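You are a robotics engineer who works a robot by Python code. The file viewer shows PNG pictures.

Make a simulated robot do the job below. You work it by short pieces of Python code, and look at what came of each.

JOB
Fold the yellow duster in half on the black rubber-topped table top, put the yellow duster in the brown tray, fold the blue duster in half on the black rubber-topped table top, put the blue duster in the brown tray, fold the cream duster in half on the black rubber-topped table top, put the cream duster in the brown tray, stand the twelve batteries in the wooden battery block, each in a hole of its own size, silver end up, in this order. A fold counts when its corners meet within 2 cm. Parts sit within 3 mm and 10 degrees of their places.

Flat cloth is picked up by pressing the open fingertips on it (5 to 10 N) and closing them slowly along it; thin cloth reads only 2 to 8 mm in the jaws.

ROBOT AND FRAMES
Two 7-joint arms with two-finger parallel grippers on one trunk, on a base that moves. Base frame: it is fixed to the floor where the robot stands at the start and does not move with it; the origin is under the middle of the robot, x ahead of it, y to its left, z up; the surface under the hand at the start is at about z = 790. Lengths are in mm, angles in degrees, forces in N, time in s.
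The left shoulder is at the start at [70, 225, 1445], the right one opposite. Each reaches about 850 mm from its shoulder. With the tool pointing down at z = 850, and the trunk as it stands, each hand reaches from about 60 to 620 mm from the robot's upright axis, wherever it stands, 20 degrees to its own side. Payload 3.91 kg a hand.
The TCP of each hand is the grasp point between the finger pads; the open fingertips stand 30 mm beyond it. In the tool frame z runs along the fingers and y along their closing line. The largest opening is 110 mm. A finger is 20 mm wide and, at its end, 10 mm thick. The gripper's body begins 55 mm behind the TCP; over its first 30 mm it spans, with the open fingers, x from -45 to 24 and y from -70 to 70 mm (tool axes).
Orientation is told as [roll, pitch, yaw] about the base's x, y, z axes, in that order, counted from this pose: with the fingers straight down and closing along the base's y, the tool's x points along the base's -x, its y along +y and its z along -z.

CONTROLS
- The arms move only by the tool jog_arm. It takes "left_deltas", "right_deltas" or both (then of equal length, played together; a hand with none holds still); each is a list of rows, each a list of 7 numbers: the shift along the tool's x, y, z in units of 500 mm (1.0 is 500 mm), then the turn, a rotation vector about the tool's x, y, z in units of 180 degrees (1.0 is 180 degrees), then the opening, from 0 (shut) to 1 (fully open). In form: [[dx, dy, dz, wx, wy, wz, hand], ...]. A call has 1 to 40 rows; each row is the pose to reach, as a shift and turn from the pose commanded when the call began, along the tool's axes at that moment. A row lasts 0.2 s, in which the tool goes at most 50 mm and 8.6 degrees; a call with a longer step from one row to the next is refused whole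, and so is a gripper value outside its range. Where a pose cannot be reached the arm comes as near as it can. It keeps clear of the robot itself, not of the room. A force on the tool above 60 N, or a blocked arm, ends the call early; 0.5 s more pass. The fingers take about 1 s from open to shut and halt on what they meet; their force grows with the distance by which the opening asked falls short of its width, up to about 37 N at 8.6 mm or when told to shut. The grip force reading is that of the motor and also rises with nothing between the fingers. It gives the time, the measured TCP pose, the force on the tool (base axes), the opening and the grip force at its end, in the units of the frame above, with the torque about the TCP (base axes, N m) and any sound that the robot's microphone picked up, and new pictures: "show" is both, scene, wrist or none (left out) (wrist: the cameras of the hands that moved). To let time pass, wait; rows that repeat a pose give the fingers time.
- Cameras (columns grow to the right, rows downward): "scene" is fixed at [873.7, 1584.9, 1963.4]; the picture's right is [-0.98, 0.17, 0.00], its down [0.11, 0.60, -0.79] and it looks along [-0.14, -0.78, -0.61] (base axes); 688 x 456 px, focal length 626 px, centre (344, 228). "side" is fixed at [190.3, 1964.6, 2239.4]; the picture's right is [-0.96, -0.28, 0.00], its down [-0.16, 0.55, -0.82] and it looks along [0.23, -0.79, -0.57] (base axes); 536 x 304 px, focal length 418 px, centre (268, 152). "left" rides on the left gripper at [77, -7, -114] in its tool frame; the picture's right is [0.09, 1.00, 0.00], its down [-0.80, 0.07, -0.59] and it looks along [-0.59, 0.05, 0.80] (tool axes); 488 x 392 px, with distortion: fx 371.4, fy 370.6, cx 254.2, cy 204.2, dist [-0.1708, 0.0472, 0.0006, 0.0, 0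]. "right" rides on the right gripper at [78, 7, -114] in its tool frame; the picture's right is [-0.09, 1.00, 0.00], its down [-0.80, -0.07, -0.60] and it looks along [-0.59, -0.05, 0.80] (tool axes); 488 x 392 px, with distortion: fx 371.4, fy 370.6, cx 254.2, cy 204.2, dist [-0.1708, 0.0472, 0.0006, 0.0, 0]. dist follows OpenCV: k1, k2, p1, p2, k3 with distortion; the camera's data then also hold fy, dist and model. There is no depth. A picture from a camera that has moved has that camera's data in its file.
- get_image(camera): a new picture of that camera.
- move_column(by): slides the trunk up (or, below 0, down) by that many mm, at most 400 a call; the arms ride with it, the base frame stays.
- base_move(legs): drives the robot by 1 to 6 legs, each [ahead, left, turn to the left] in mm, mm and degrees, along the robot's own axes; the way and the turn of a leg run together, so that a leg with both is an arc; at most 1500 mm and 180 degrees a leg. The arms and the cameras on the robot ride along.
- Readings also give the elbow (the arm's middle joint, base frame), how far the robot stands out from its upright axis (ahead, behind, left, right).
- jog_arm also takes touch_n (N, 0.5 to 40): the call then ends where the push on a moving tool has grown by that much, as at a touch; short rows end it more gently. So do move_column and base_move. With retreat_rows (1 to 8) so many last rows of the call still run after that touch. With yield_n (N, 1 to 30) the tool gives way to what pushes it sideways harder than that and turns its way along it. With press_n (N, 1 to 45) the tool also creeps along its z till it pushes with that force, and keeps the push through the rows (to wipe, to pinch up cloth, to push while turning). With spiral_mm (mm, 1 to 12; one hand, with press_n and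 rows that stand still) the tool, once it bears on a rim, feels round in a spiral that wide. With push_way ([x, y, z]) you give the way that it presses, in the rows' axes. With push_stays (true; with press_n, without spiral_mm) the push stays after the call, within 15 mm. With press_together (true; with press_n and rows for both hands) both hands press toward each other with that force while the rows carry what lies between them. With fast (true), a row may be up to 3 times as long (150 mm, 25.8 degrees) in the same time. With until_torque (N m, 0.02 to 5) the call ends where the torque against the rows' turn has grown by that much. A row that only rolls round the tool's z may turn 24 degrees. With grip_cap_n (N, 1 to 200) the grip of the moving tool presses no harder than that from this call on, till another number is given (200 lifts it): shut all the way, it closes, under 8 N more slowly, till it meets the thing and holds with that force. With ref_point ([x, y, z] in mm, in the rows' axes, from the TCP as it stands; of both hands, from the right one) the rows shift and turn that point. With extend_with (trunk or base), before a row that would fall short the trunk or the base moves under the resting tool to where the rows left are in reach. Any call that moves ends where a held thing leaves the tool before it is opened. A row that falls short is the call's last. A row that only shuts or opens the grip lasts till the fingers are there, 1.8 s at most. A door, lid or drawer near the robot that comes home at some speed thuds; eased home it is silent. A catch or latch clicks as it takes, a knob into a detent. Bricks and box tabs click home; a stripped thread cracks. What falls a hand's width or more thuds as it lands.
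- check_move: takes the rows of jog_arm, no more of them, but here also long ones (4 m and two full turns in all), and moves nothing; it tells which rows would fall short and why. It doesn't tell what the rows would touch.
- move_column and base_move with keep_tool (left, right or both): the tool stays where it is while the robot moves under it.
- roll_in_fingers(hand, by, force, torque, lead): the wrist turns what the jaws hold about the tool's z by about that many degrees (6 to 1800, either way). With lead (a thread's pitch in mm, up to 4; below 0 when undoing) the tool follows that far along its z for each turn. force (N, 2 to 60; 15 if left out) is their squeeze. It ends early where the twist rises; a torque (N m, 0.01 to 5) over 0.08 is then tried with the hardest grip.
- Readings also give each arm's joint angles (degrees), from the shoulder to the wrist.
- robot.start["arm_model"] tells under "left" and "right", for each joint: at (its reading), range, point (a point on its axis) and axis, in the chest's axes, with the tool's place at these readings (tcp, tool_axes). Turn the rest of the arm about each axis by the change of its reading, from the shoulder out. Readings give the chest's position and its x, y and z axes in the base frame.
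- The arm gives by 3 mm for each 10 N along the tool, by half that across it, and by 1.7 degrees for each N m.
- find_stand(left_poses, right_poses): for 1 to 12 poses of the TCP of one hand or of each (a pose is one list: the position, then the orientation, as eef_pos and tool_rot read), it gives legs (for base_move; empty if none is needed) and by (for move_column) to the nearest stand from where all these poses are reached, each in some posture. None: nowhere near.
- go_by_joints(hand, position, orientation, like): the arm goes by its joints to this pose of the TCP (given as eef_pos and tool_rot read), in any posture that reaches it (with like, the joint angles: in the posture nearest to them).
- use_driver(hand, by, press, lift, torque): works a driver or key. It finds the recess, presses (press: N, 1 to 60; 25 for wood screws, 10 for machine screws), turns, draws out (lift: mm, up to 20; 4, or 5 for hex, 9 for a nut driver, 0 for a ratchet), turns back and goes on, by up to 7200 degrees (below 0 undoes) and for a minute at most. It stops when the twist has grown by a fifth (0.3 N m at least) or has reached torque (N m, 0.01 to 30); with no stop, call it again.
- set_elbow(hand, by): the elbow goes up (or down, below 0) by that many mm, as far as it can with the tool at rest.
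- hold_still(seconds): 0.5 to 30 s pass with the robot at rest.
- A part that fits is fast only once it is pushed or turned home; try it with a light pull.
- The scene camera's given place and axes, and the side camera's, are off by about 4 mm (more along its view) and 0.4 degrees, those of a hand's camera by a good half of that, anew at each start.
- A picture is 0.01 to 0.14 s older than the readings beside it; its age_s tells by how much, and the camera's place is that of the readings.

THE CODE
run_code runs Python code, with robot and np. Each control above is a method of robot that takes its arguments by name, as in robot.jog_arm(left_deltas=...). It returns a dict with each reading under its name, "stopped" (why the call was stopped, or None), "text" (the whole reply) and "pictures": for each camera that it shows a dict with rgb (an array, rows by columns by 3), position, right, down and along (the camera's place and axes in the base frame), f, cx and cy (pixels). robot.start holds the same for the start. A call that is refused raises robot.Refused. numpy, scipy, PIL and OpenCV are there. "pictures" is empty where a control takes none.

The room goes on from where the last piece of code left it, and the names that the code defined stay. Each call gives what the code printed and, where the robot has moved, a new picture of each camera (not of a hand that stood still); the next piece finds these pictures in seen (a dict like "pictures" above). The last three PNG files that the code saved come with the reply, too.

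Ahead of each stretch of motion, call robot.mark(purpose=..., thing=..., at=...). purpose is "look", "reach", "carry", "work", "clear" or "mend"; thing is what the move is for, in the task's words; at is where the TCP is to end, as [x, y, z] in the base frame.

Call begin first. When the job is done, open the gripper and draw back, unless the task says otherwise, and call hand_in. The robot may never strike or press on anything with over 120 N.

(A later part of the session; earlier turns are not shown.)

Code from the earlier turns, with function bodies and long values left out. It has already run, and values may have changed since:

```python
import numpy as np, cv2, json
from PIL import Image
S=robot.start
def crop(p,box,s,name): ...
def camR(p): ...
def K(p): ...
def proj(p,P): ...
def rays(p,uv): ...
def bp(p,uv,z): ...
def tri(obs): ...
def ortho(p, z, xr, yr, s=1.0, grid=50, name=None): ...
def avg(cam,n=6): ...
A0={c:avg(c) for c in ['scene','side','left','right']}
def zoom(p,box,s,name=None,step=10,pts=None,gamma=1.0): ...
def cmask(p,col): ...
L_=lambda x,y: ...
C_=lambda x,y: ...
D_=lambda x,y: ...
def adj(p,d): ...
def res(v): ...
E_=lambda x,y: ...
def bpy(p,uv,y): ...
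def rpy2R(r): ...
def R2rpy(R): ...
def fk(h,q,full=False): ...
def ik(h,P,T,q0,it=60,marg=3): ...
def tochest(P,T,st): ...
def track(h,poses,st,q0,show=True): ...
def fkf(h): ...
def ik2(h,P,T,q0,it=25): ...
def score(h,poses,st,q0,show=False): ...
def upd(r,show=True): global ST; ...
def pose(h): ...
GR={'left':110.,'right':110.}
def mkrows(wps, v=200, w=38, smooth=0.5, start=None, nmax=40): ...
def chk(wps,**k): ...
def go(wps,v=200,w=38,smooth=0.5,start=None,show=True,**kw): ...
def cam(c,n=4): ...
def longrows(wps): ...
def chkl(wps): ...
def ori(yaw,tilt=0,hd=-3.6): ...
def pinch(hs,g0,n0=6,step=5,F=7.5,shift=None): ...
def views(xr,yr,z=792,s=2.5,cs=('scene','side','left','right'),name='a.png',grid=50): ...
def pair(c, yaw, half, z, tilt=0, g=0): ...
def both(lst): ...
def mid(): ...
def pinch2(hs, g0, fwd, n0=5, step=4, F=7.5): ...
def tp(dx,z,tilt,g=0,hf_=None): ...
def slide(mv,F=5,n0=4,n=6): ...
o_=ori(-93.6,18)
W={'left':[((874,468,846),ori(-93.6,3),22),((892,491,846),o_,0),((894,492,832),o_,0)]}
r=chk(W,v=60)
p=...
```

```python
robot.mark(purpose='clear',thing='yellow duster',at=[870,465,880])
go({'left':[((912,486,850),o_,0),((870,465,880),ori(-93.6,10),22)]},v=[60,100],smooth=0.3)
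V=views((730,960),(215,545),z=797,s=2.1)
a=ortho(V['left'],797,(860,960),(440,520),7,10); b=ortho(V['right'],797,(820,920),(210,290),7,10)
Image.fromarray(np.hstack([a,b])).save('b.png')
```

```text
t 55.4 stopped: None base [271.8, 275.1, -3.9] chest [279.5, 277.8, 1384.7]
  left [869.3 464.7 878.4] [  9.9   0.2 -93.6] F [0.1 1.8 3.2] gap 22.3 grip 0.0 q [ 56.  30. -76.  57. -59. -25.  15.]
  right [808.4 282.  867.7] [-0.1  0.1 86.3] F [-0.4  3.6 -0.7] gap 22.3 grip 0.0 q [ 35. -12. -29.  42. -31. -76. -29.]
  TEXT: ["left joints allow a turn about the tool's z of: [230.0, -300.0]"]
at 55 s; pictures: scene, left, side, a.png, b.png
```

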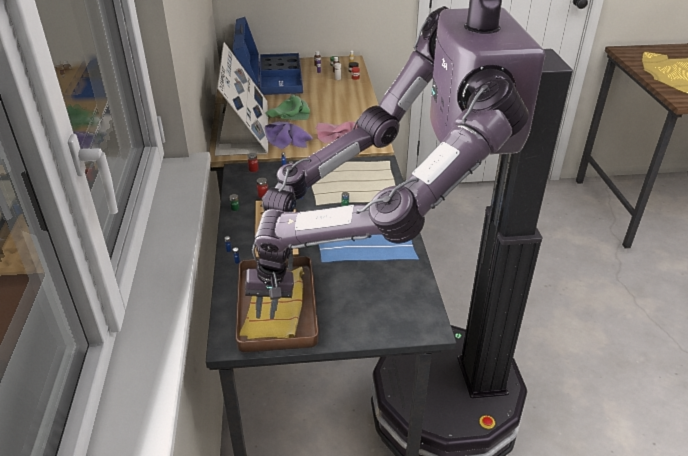

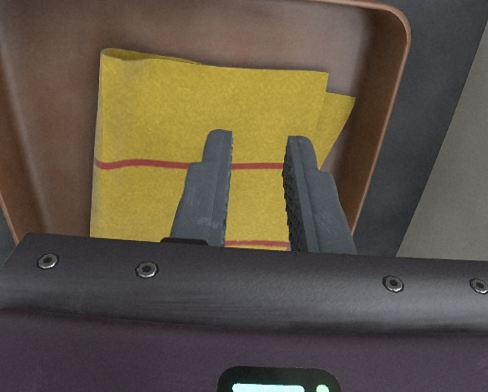

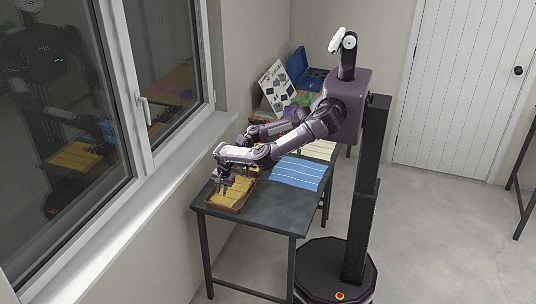

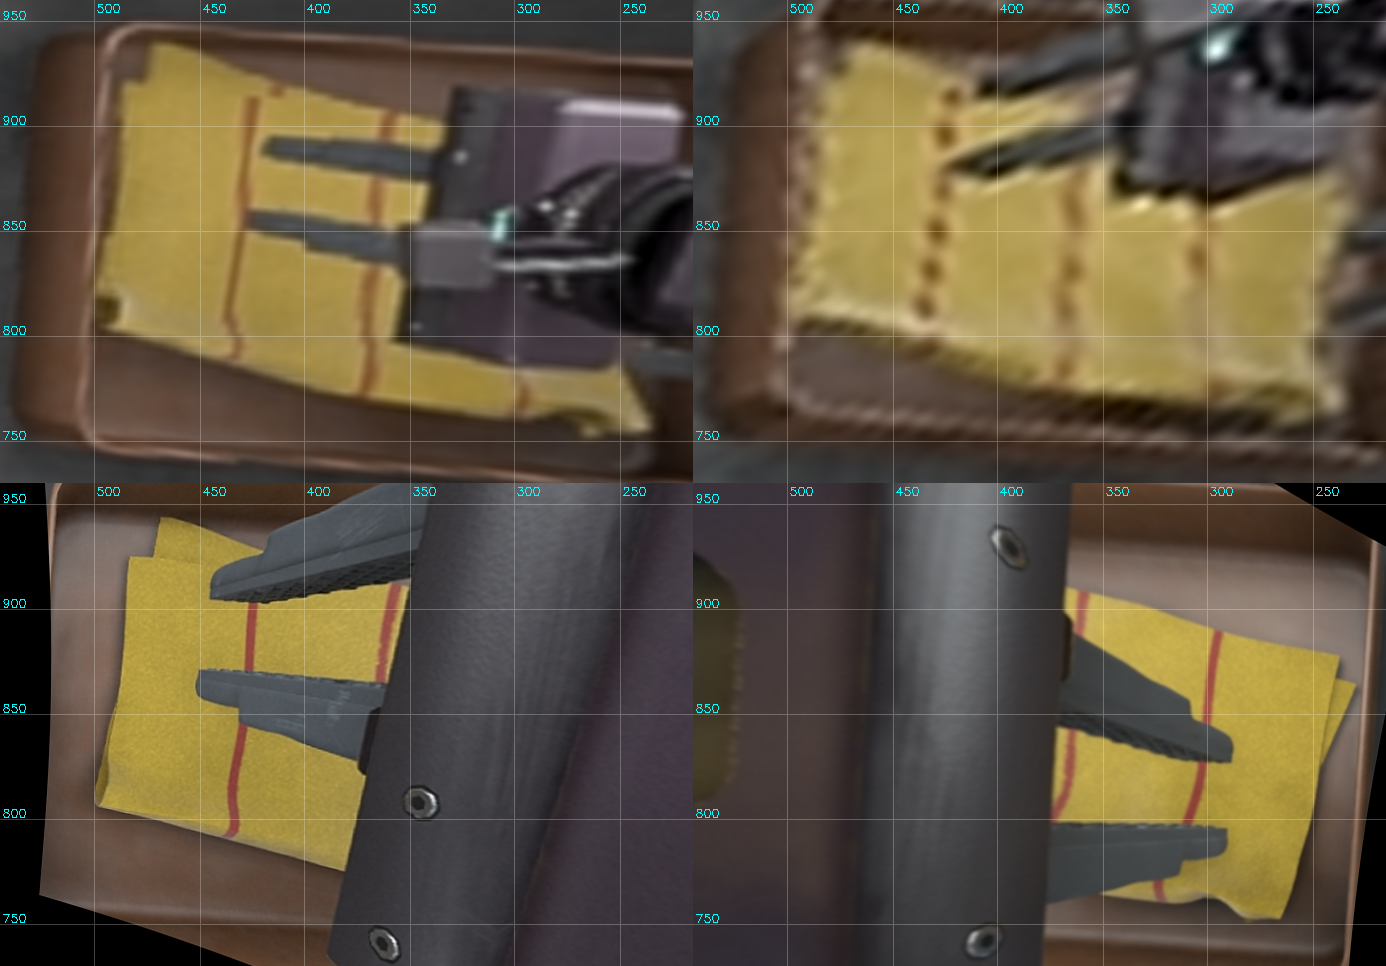

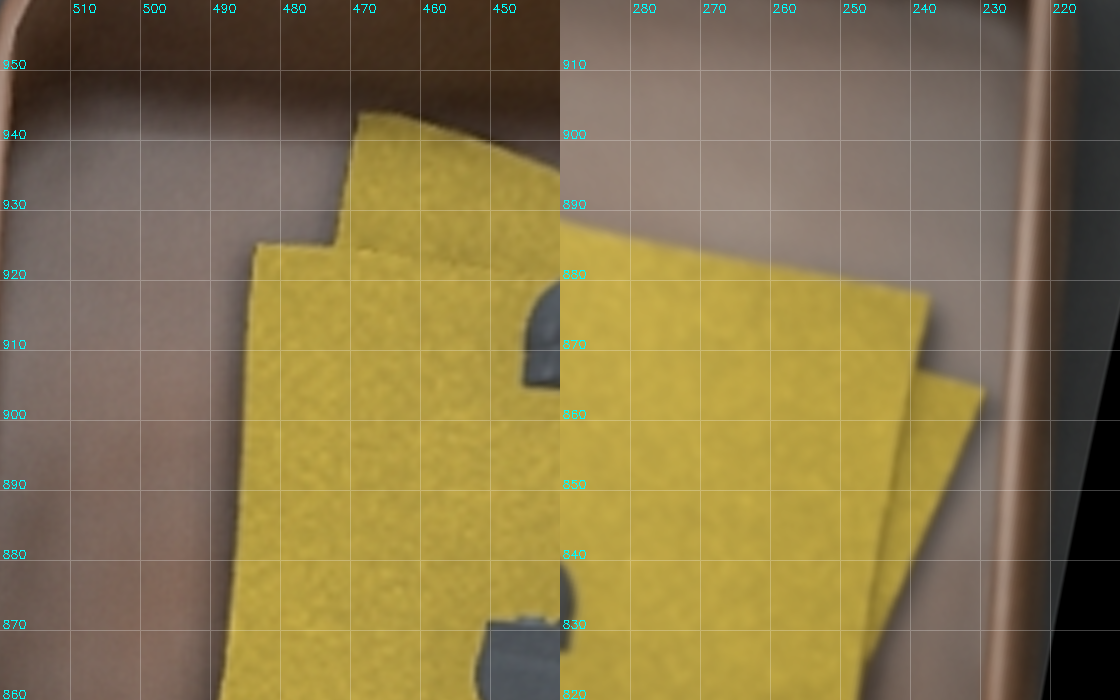

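```python
robot.mark(purpose='mend',thing='yellow duster',at=[917,484,828])
go({'left':[((896,488,846),o_,0),((898.5,489,831),o_,0)]},v=[80,50],smooth=0.3)
slide({'left':(18.5,-6)},n0=3)
p=cam('left',4); ortho(p,797,(830,960),(440,540),7,10,name='a.png')
```

```text
t 57.0 stopped: None base [271.8, 275.0, -3.9] chest [279.4, 277.8, 1384.7]
  left [899.  489.7 831.2] [ 17.8  -0.1 -93.6] F [ 3.  -0.4  0.9] gap 0.0 grip 29.0 q [ 52.  28. -79.  48. -42. -21.   5.]
  right [808.3 281.8 867.7] [-0.1  0.1 86.3] F [-0.4  2.8 -0.9] gap 22.3 grip 0.1 q [ 35. -12. -29.  42. -31. -76. -29.]
  TEXT: ["left joints allow a turn about the tool's z of: [220.0, -300.0]"]
t 59.2 stopped: None base [271.8, 275.1, -3.9] chest [278.6, 277.6, 1384.7]
  left [917.8 483.3 828.3] [ 17.9  -0.1 -93.6] F [-0.2  0.6  5.5] gap 0.0 grip 29.4 q [ 54.  22. -79.  37. -42. -18.   2.]
  right [808.  281.9 867.9] [-0.1  0.1 86.3] F [ 1.1  3.4 -1.6] gap 22.3 grip 0.0 q [ 35. -12. -29.  42. -31. -76. -29.]
  TEXT: ["left joints allow a turn about the tool's z of: [220.0, -320.0]"]
at 59 s; pictures: scene, left, side, a.png
```

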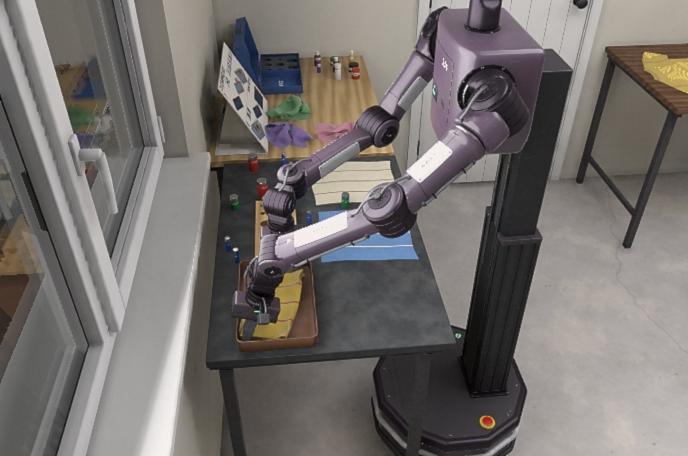

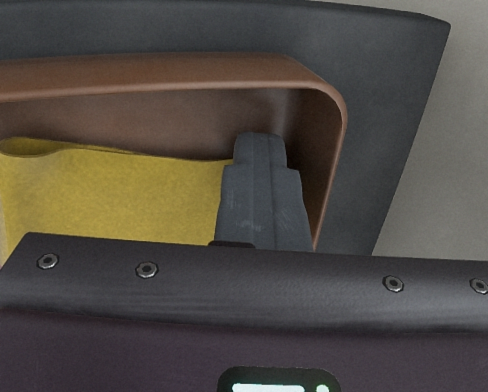

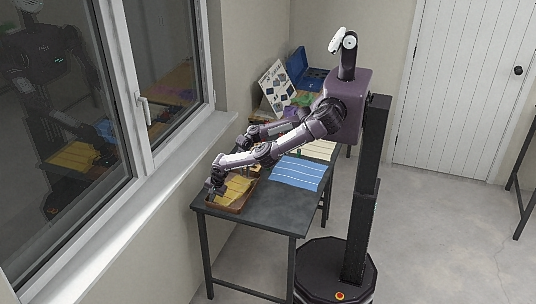

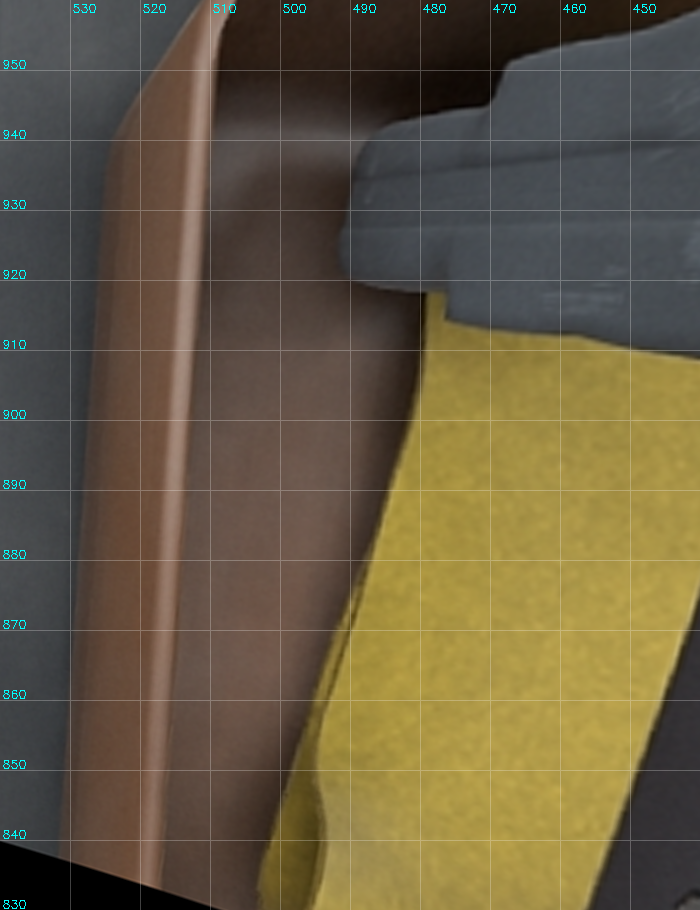

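```python
robot.mark(purpose='clear',thing='yellow duster',at=[860,450,890])
go({'left':[((915,483,850),o_,0),((860,450,890),ori(-93.6,10),50)]},v=[60,100],smooth=0.3)
V=views((730,960),(215,545),z=797,s=2.1)
a=ortho(V['left'],797,(870,970),(430,510),7,10); b=ortho(V['right'],797,(820,920),(210,290),7,10)
Image.fromarray(np.hstack([a,b])).save('b.png')
```

```text
t 61.3 stopped: None base [271.8, 275.1, -3.9] chest [279.4, 277.7, 1384.7]
  left [859.3 450.  888.6] [ 10.    0.2 -93.5] F [ 3.2  1.2 -0.6] gap 49.9 grip 0.0 q [ 55.  31. -74.  62. -61. -28.  18.]
  right [808.4 281.9 867.6] [-0.1  0.1 86.3] F [ 0.6  3.3 -0.2] gap 22.3 grip 0.1 q [ 35. -12. -29.  42. -31. -76. -29.]
  TEXT: ["left joints allow a turn about the tool's z of: [230.0, -300.0]"]
at 61 s; pictures: scene, left, side, a.png, b.png
```

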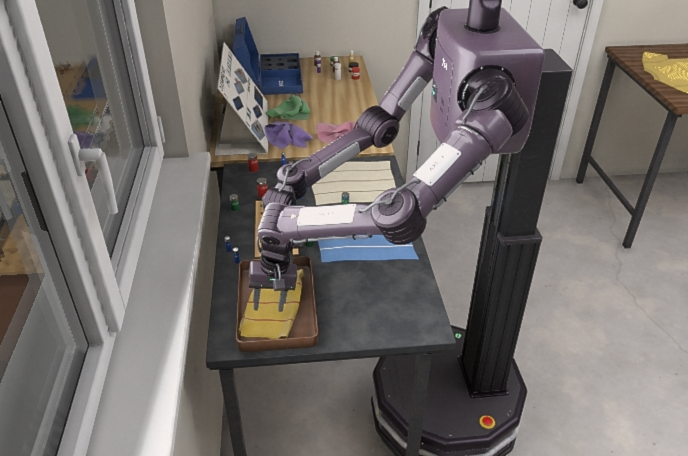

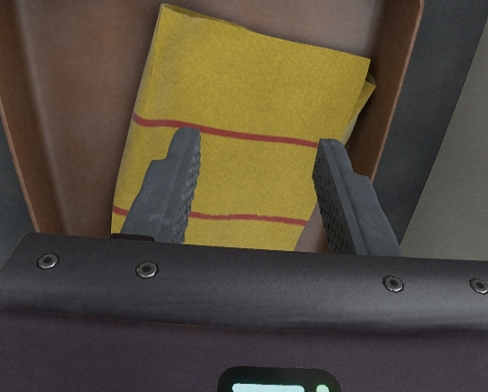

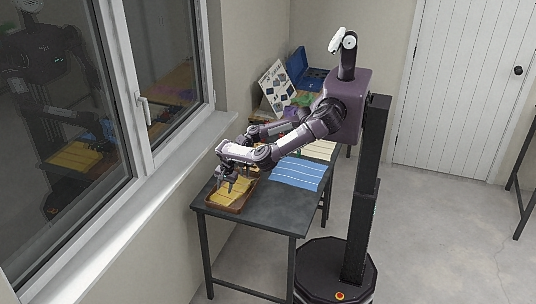

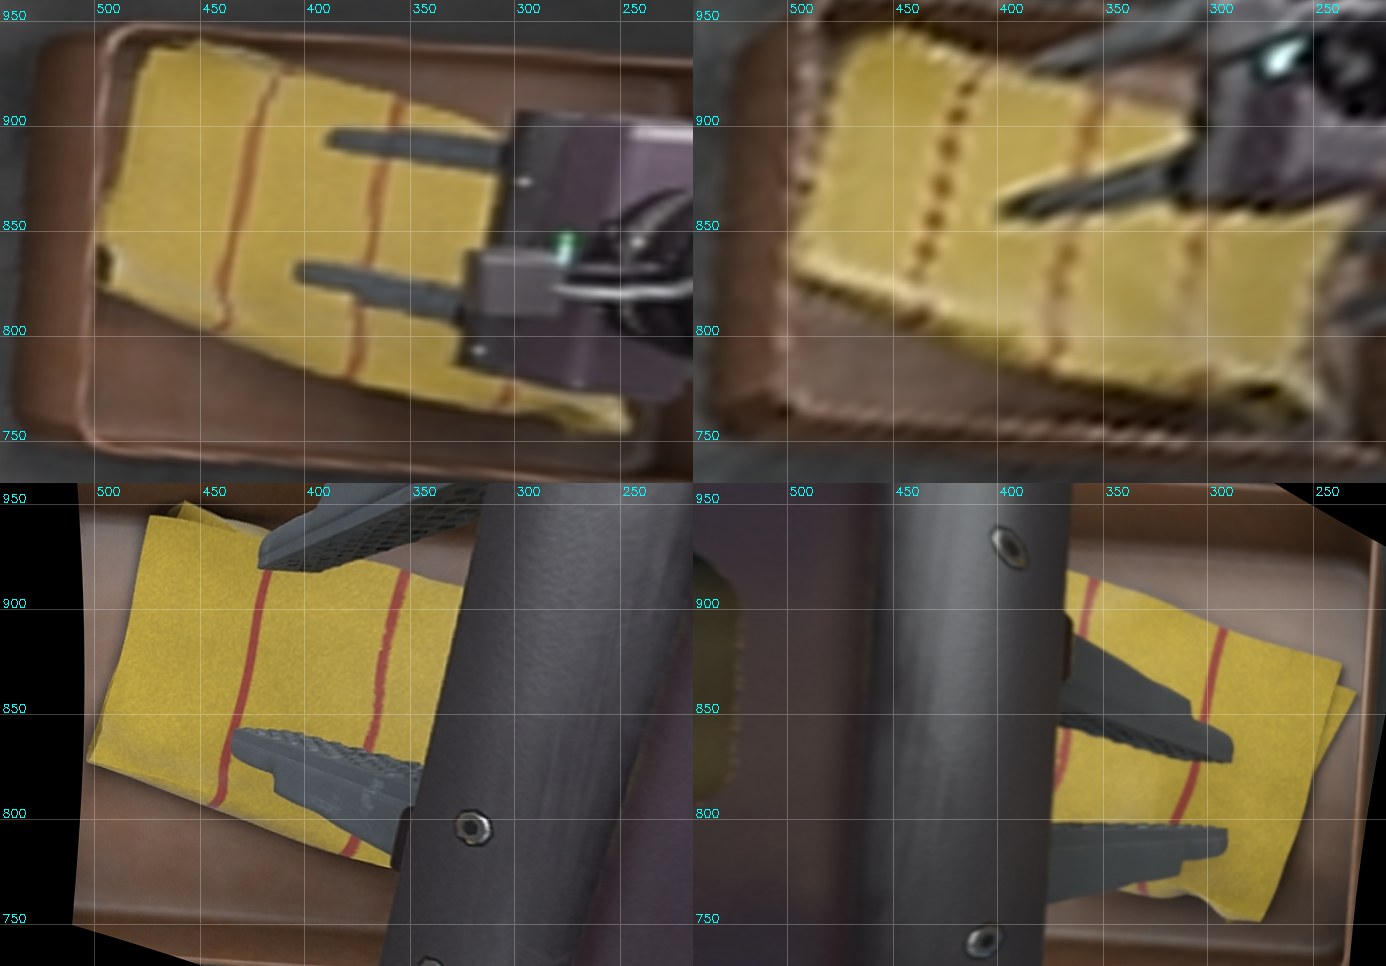

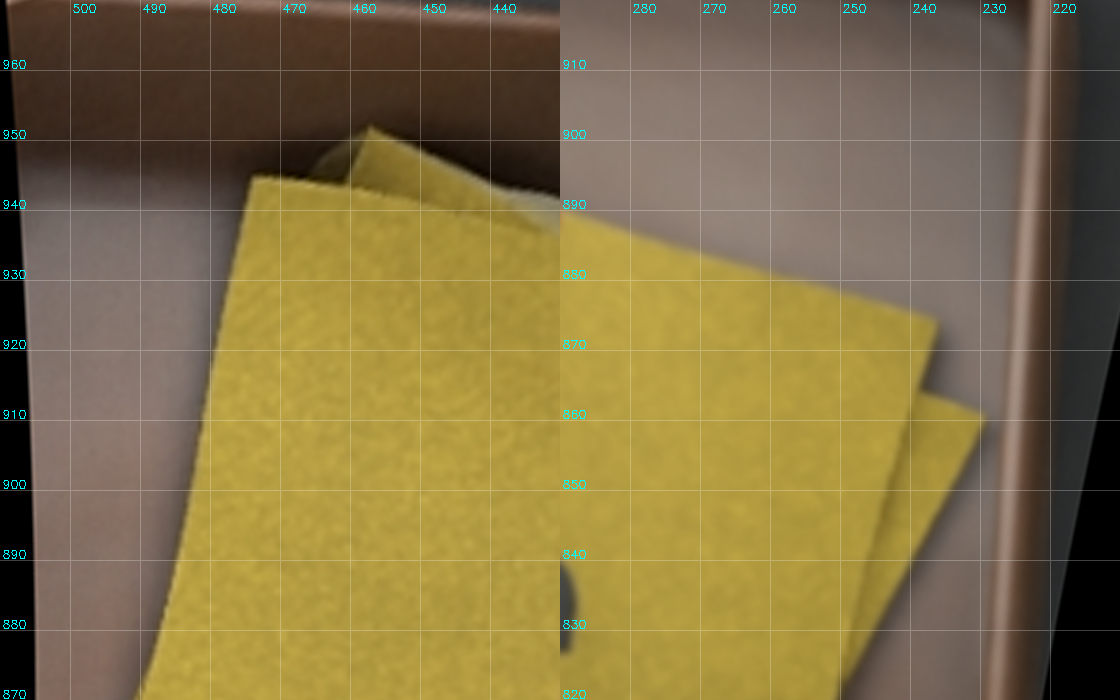

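```python
def slide(mv,F=5,n0=4,n=6,turn={}):
    rows={}
    for h,d in mv.items():
        _,Rs=pose(h); d=Rs.T@np.array([*d,0.]); rr=[]; pw=[float(x) for x in Rs.T@np.array([0,0,-1.])]
        w=Rs.T@np.array([0,0,turn.get(h,0)/180])
        for s in [0]*n0+list((1-np.cos(np.pi*np.arange(1,n+1)/n))/2)+[1]:
            rr.append([float(x) for x in [*(d*s/500),*(w*s),GR[h]/110]])
        rows[h+'_deltas']=rr
    return upd(robot.jog_arm(**rows,press_n=F,push_way=pw))
robot.mark(purpose='mend',thing='yellow duster',at=[820,476,829])
W={'left':[((851,468,850),ori(-100,14,-10),0),((850,468,833),ori(-100,14,-10),0)]}
r=chk(W,v=80)
if 'every row' in r['text']:
    go(W,v=[90,50],smooth=0.3)
    slide({'left':(-31,8)},n0=3,n=7,turn={'left':8})
    V=views((730,960),(215,545),z=797,s=2.1)
```

```text
rows 7 check: every row is in reach
t 62.8 stopped: None base [271.8, 275.0, -3.9] chest [279.3, 277.8, 1384.7]
  left [850.3 468.2 833.1] [  13.9   -0.2 -100.2] F [ 1.5 -1.2  1.6] gap 0.0 grip 28.8 q [ 50.  33. -78.  60. -47. -24.   5.]
  right [808.3 281.7 867.6] [-0.1  0.1 86.3] F [0.9 2.  0.2] gap 22.3 grip 0.0 q [ 35. -12. -29.  42. -31. -76. -29.]
  TEXT: ["left joints allow a turn about the tool's z of: [220.0, -290.0]"]
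t 65.3 stopped: None base [271.8, 275.0, -3.9] chest [278.5, 277.7, 1384.7]
  left [819.8 475.3 828.4] [ 14.1  -0.1 -92.1] F [1.6 0.  4.1] gap 0.0 grip 28.6 q [ 45.  37. -76.  68. -46. -30.  14.]
  right [808.1 281.8 867.7] [-0.1  0.1 86.3] F [ 1.1  3.1 -0.4] gap 22.3 grip 0.0 q [ 35. -12. -29.  42. -31. -76. -29.]
  TEXT: ["left joints allow a turn about the tool's z of: [230.0, -290.0]"]
at 65 s; pictures: scene, left, side, a.png
```

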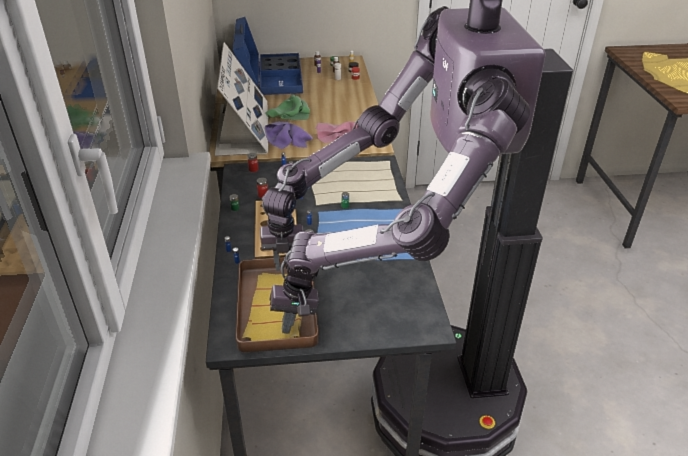

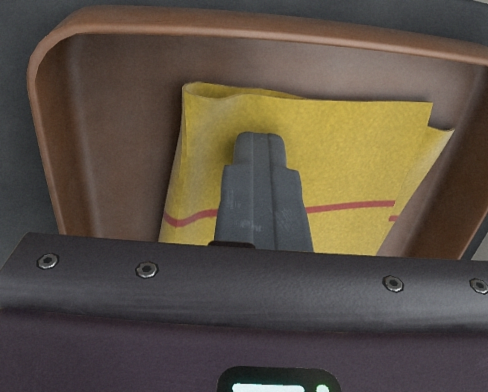

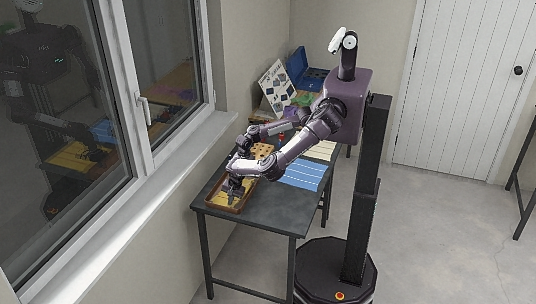

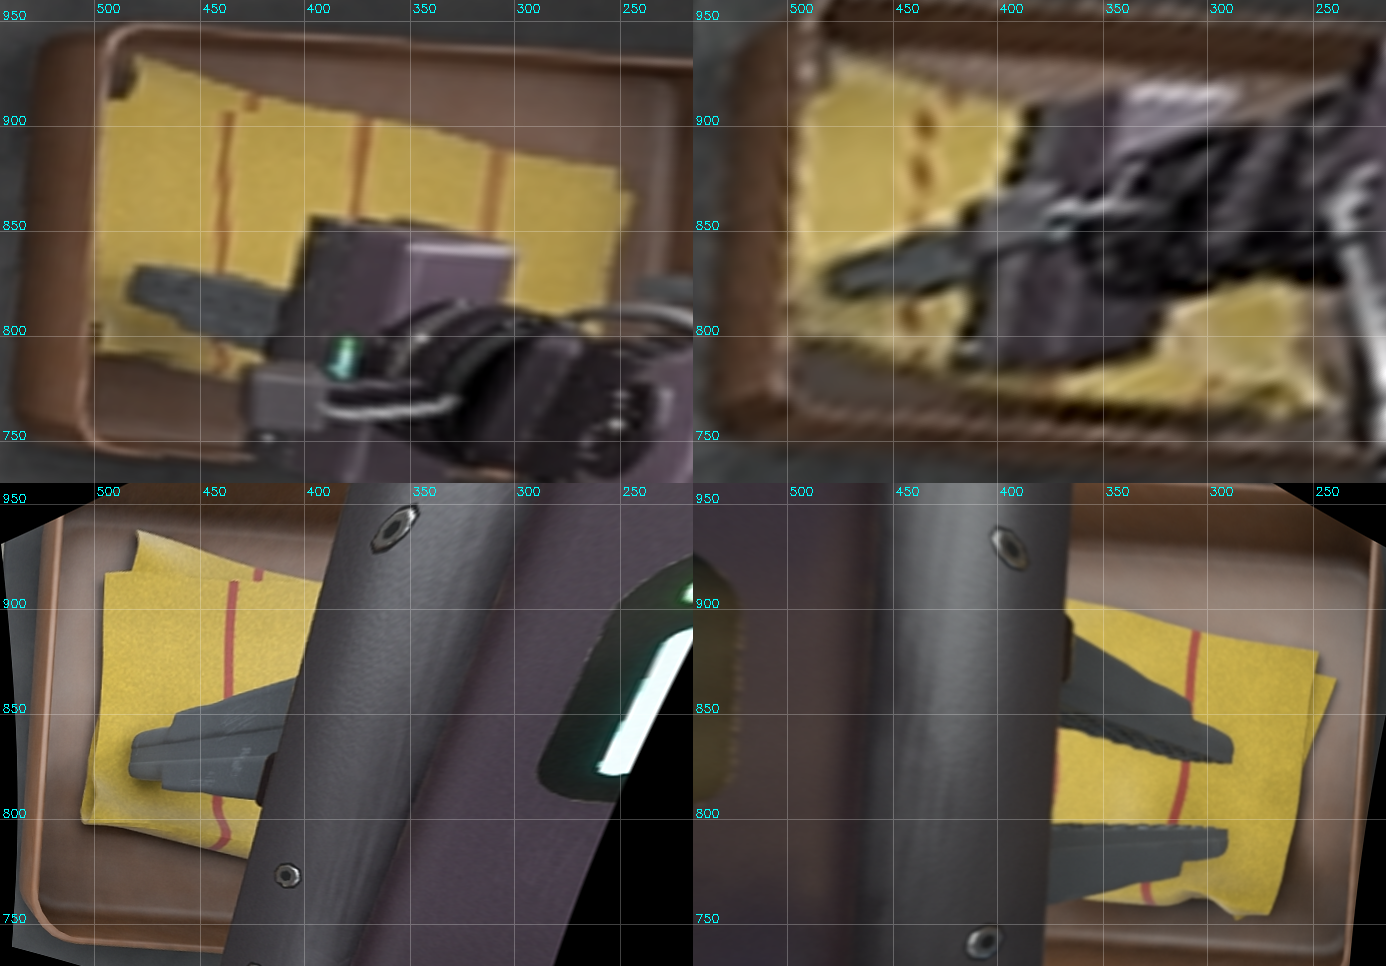

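```python
def toolpts(P,R,pts): return P+np.array(pts,float)@R.T
for h,uv in [('left',[(129.5,124),(133.5,163),(385.5,145),(375,180.5)]),('right',[(125.5,141.5),(136.5,177),(384,121),(380.5,158)])]:
    P,R=np.array(S[h+'_eef_pos']),rpy2R(S[h+'_tool_rot'])
    X=toolpts(P,R,[(10,-55,30),(-10,-55,30),(10,55,30),(-10,55,30)])
    print(h,(proj(A0[h],X)-uv).round(1).tolist())
    print('   seen in tool axes',((bp(A0[h],uv,P[2]-30)-P)@R).round(1).tolist())
a=ortho(V['left'],796,(880,960),(420,510),7,10); b=ortho(V['right'],796,(840,920),(225,315),7,10)
Image.fromarray(np.hstack([a,b])).save('b.png')
for tl in (18,24,30):
    print(tl,end=' '); chkl({'right':[((850,268,860),ori(80,tl,-10),0),((874,262,828),ori(80,tl,-10),0),((868,255,826),ori(80,tl,-10),0)]})
```

```text
left [[-2.6, -3.3], [-2.3, -1.8], [-5.0, -4.0], [-6.1, -1.5]]
   seen in tool axes [[8.4, -54.1, 30.2], [-11.0, -54.1, 30.2], [8.4, 57.7, 29.8], [-10.4, 58.1, 29.8]]
right [[3.0, -0.4], [3.6, 2.0], [-2.5, -0.5], [-3.3, 2.9]]
   seen in tool axes [[9.9, -56.5, 30.1], [-8.8, -56.5, 30.1], [9.8, 56.1, 29.9], [-8.5, 56.4, 29.9]]
18 every row is in reach
24 every row is in reach
30 every row is in reach
at 65 s; pictures: scene, side, b.png
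```

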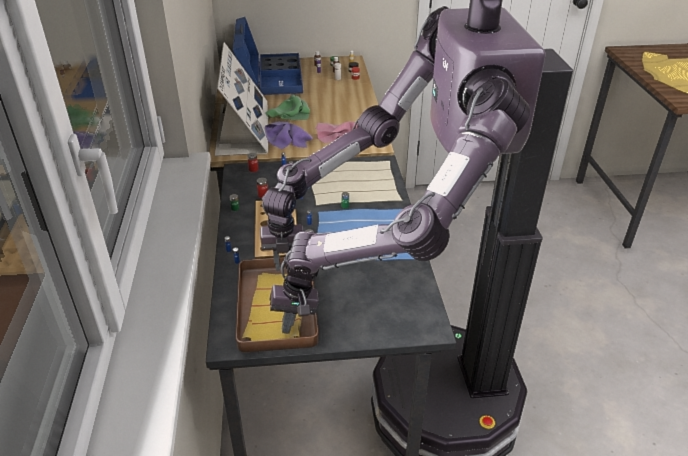

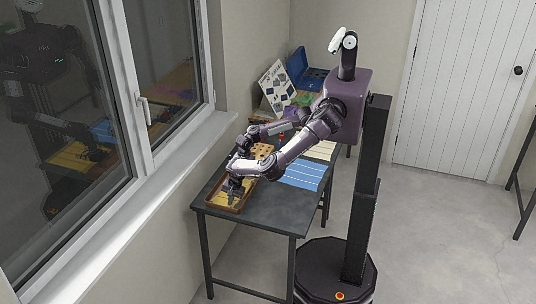

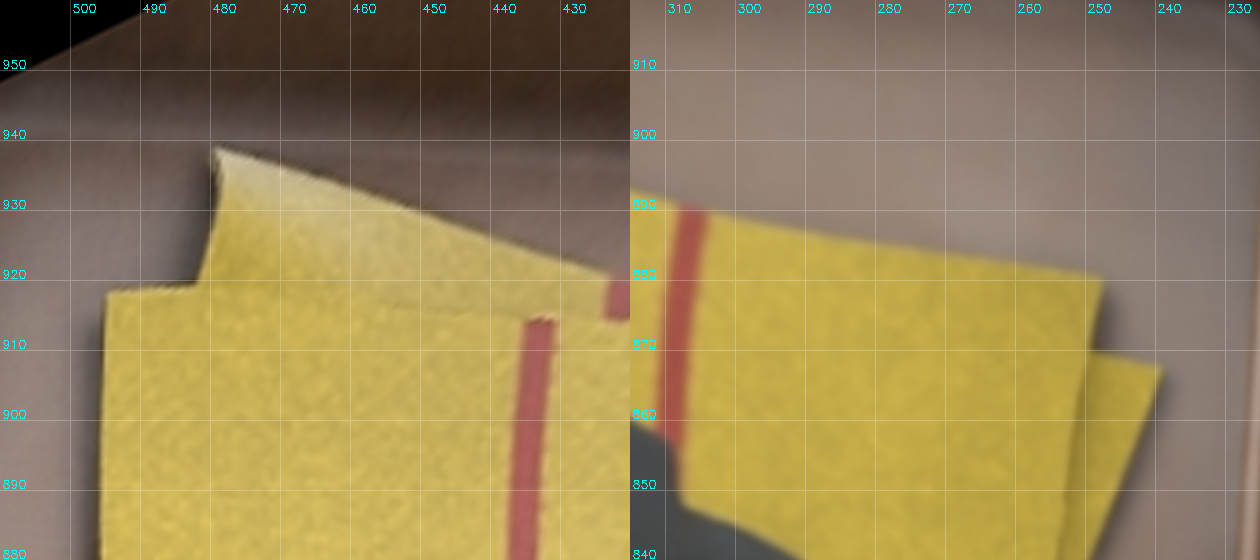

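```python
oL=ori(-98,18,-8); oR=ori(80,18,-10)
pl_,Rl=pose('left'); pr_,Rr=pose('right')
W={'left':[(pl_+[0,0,22],Rl,0),((916,469,850),oL,0),((919,469,832),oL,0)],'right':[(pr_+[12,-4,-2],ori(85,4),15),((872,262,848),oR,0),((875,261,831),oR,0)]}
r=chk(W,v=[60,110,50])
if 'every row' in r['text']:
    robot.mark(purpose='mend',thing='yellow duster',at=[914,477,827])
    go(W,v=[60,110,50],smooth=0.3)
    V={c:cam(c) for c in ['left','right']}
    a=ortho(V['left'],796,(880,960),(430,520),7,10); b=ortho(V['right'],796,(840,920),(225,315),7,10)
    Image.fromarray(np.hstack([a,b])).save('b.png')
```

```text
rows 11 check: every row is in reach
t 68.4 stopped: None base [271.8, 275.0, -3.9] chest [279.5, 277.4, 1384.7]
  left [918.6 469.7 829.5] [ 17.9   0.2 -97.8] F [2.2 1.7 2.1] gap 0.0 grip 28.9 q [ 53.  22. -77.  38. -42. -18.  -3.]
  right [873.2 260.2 831.3] [-17.9   0.   80.1] F [ 0.6  2.8 -1.4] gap 0.0 grip 28.1 q [ 41. -11. -46.  29. -13. -53. -28.]
  TEXT: ["left joints allow a turn about the tool's z of: [220.0, -310.0]", "right joints allow a turn about the tool's z of: [20.0, -80.0]"]
at 68 s; pictures: scene, right, left, side, b.png
```

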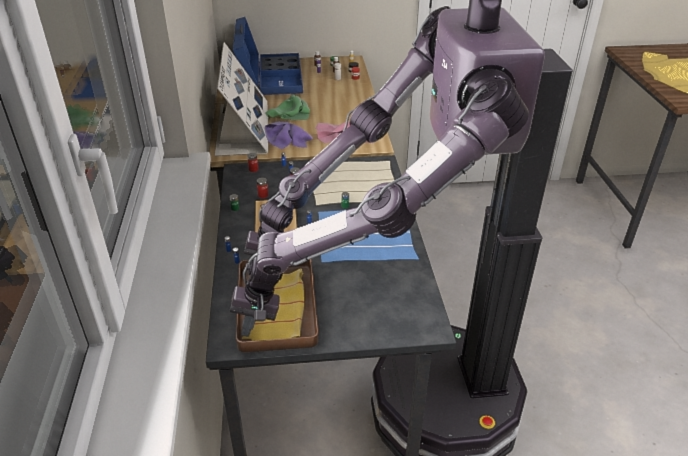

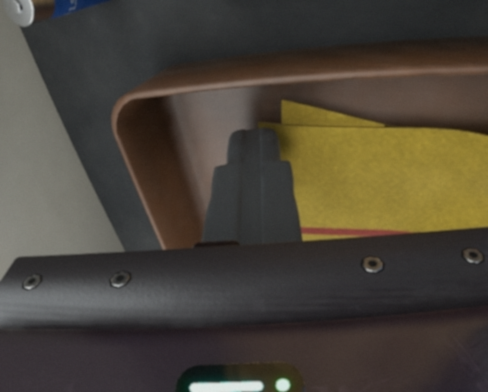

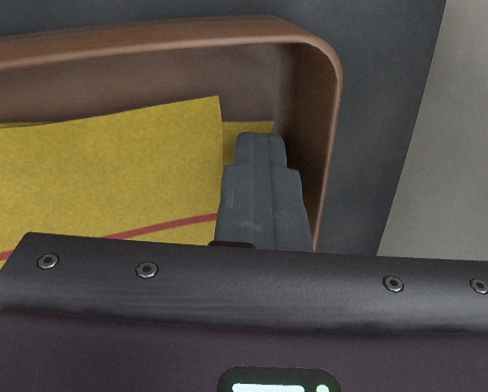

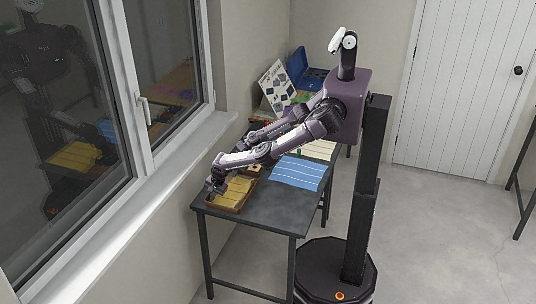

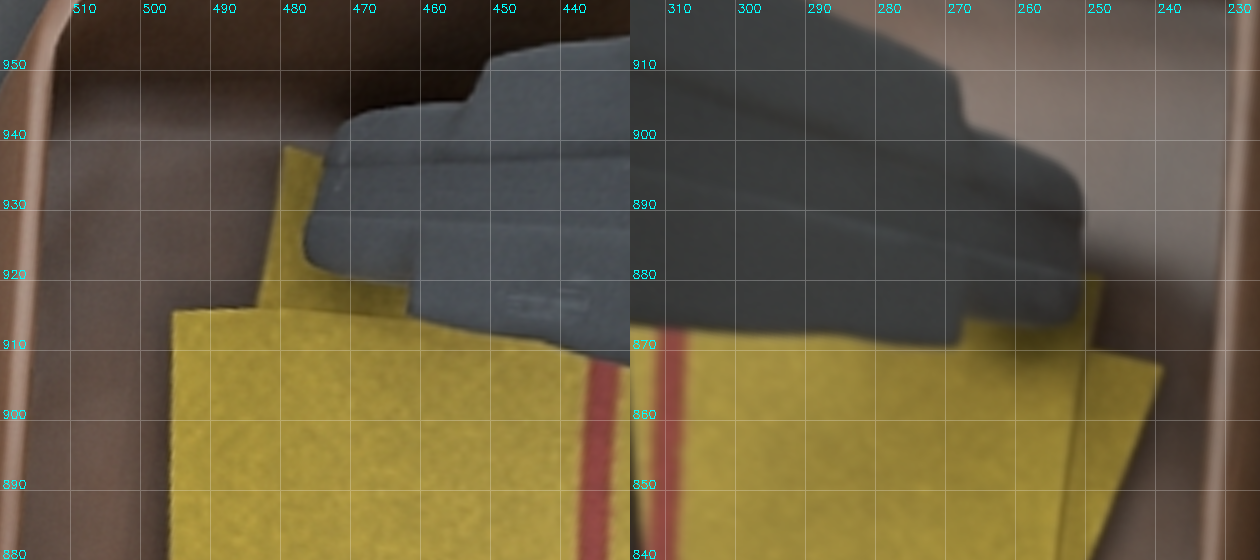

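```python
slide({'left':(-10,11.5),'right':(-7,-7.5)},n0=3,n=7,turn={'left':4,'right':-4})
V=views((730,960),(215,545),z=797,s=2.1)
a=ortho(V['left'],796,(880,960),(430,520),7,10); b=ortho(V['right'],796,(840,920),(225,315),7,10)
Image.fromarray(np.hstack([a,b])).save('b.png')
```

```text
t 71.0 stopped: None base [271.8, 275.0, -3.9] chest [276.5, 277.0, 1384.9]
  left [914.4 477.  827.9] [ 18.3  -0.4 -94.1] F [ 1.4 -3.6  9.5] gap 0.0 grip 28.7 q [ 52.  23. -76.  38. -41. -20.  -0.]
  right [868.2 255.4 827.2] [-18.2  -0.4  76.2] F [0.9 3.8 9.1] gap 0.0 grip 27.6 q [ 40. -11. -45.  29. -10. -54. -26.]
  TEXT: ["left joints allow a turn about the tool's z of: [220.0, -310.0]", "right joints allow a turn about the tool's z of: [20.0, -90.0]"]
at 71 s; pictures: scene, right, left, side, a.png, b.png
```

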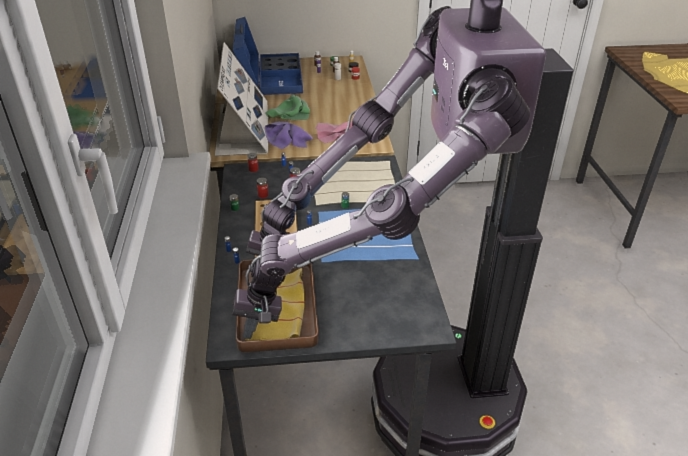

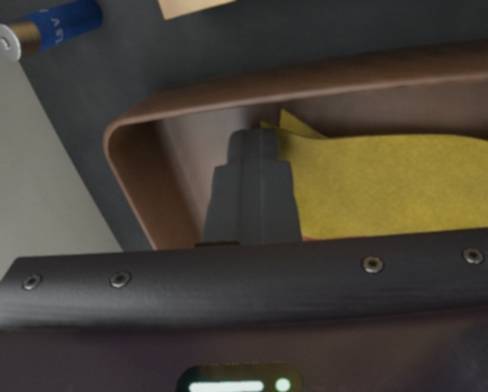

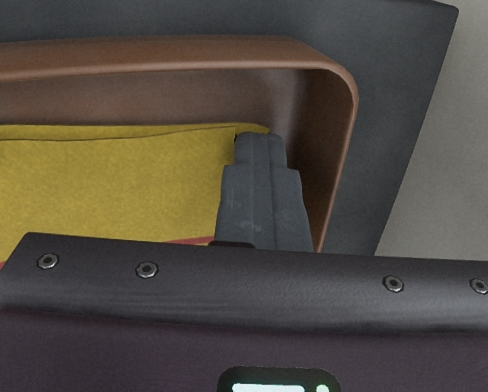

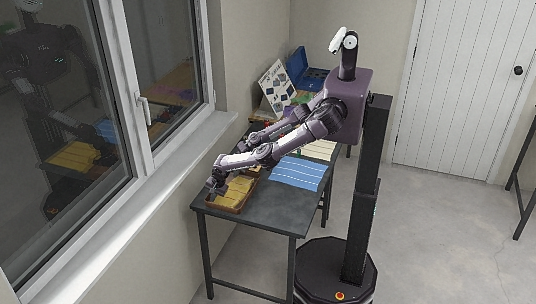

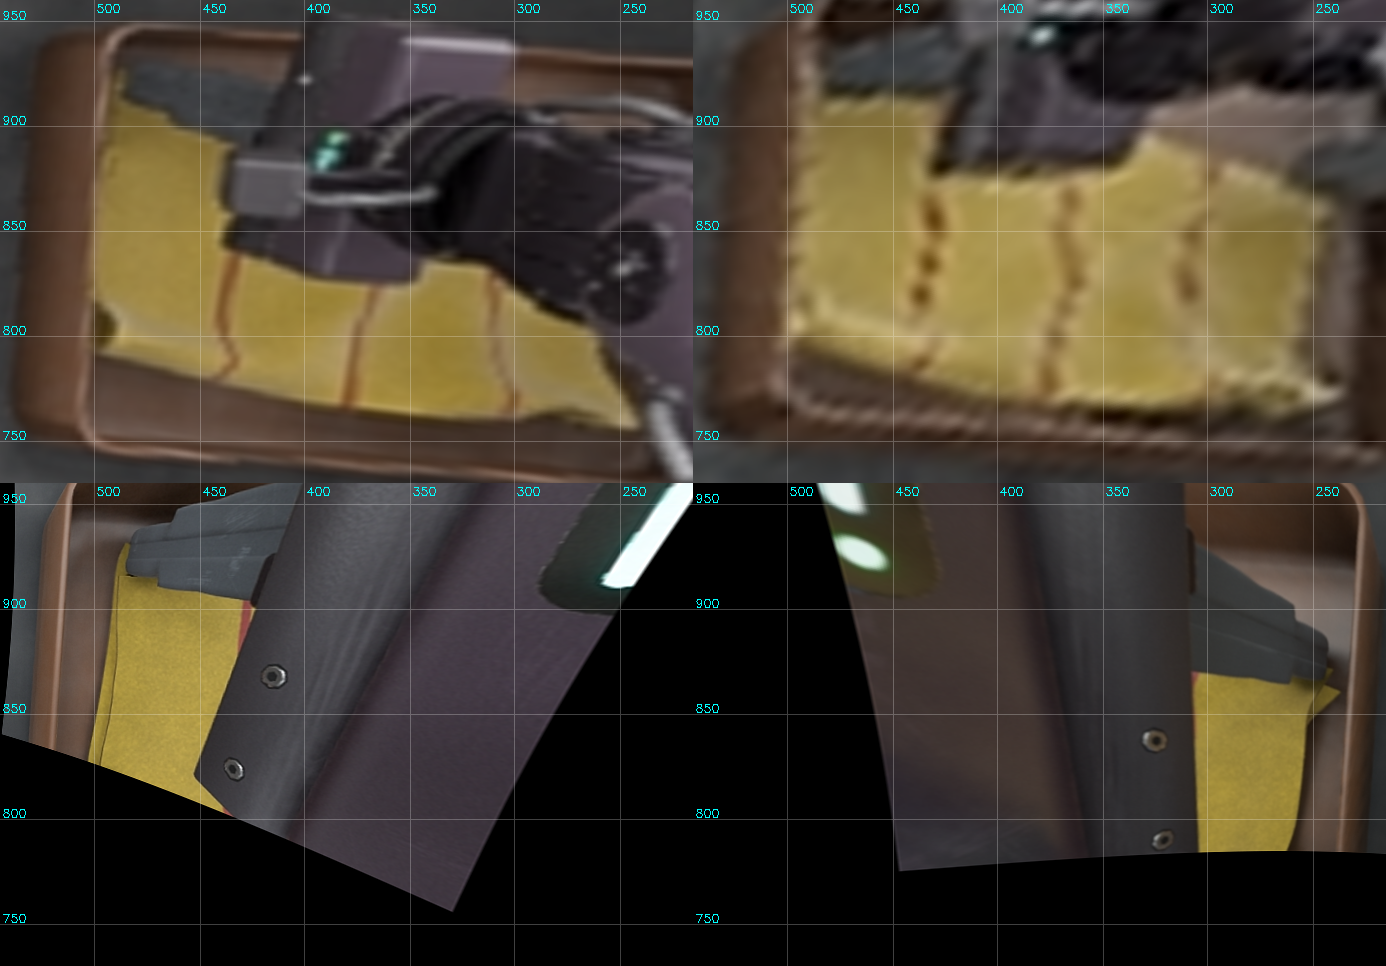

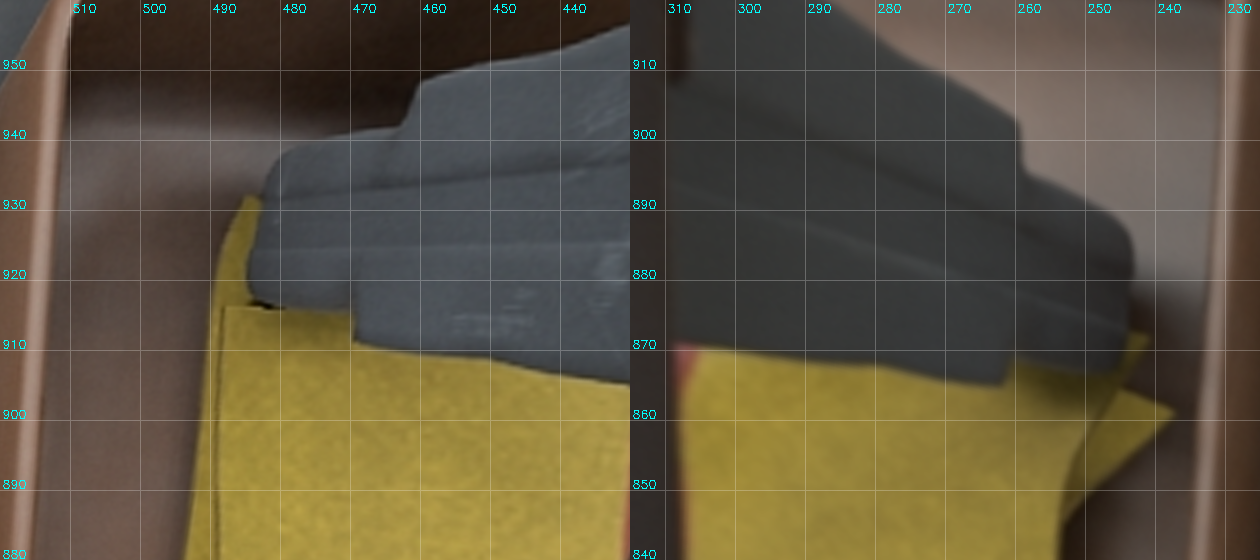

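```python
robot.mark(purpose='clear',thing='yellow duster',at=[860,460,890])
pl_,Rl=pose('left'); pr_,Rr=pose('right')
go({'left':[(pl_+[0,0,24],Rl,0),((860,460,890),ori(-95,10),50)],'right':[(pr_+[0,0,24],Rr,0),((825,268,890),ori(85,10),50)]},v=[50,100],smooth=0.3)
V=views((730,960),(215,545),z=797,s=2.1)
a=ortho(V['left'],796,(880,960),(430,520),7,10); b=ortho(V['right'],796,(840,920),(225,315),7,10)
Image.fromarray(np.hstack([a,b])).save('b.png')
```

```text
t 74.0 stopped: None base [271.8, 275.0, -3.9] chest [279.3, 277.8, 1384.7]
  left [859.3 462.9 884.6] [  9.6   0.5 -94.9] F [1.7 0.2 0.5] gap 50.5 grip 0.1 q [ 53.  32. -71.  61. -61. -29.  14.]
  right [824.6 266.5 884.7] [-9.9 -0.1 84.5] F [-0.2  2.8 -0.8] gap 49.9 grip 0.1 q [ 30.  -6. -35.  56. -27. -74. -27.]
  TEXT: ["left joints allow a turn about the tool's z of: [230.0, -300.0]", "right joints allow a turn about the tool's z of: [40.0, -250.0]"]
at 74 s; pictures: scene, right, left, side, a.png, b.png
```

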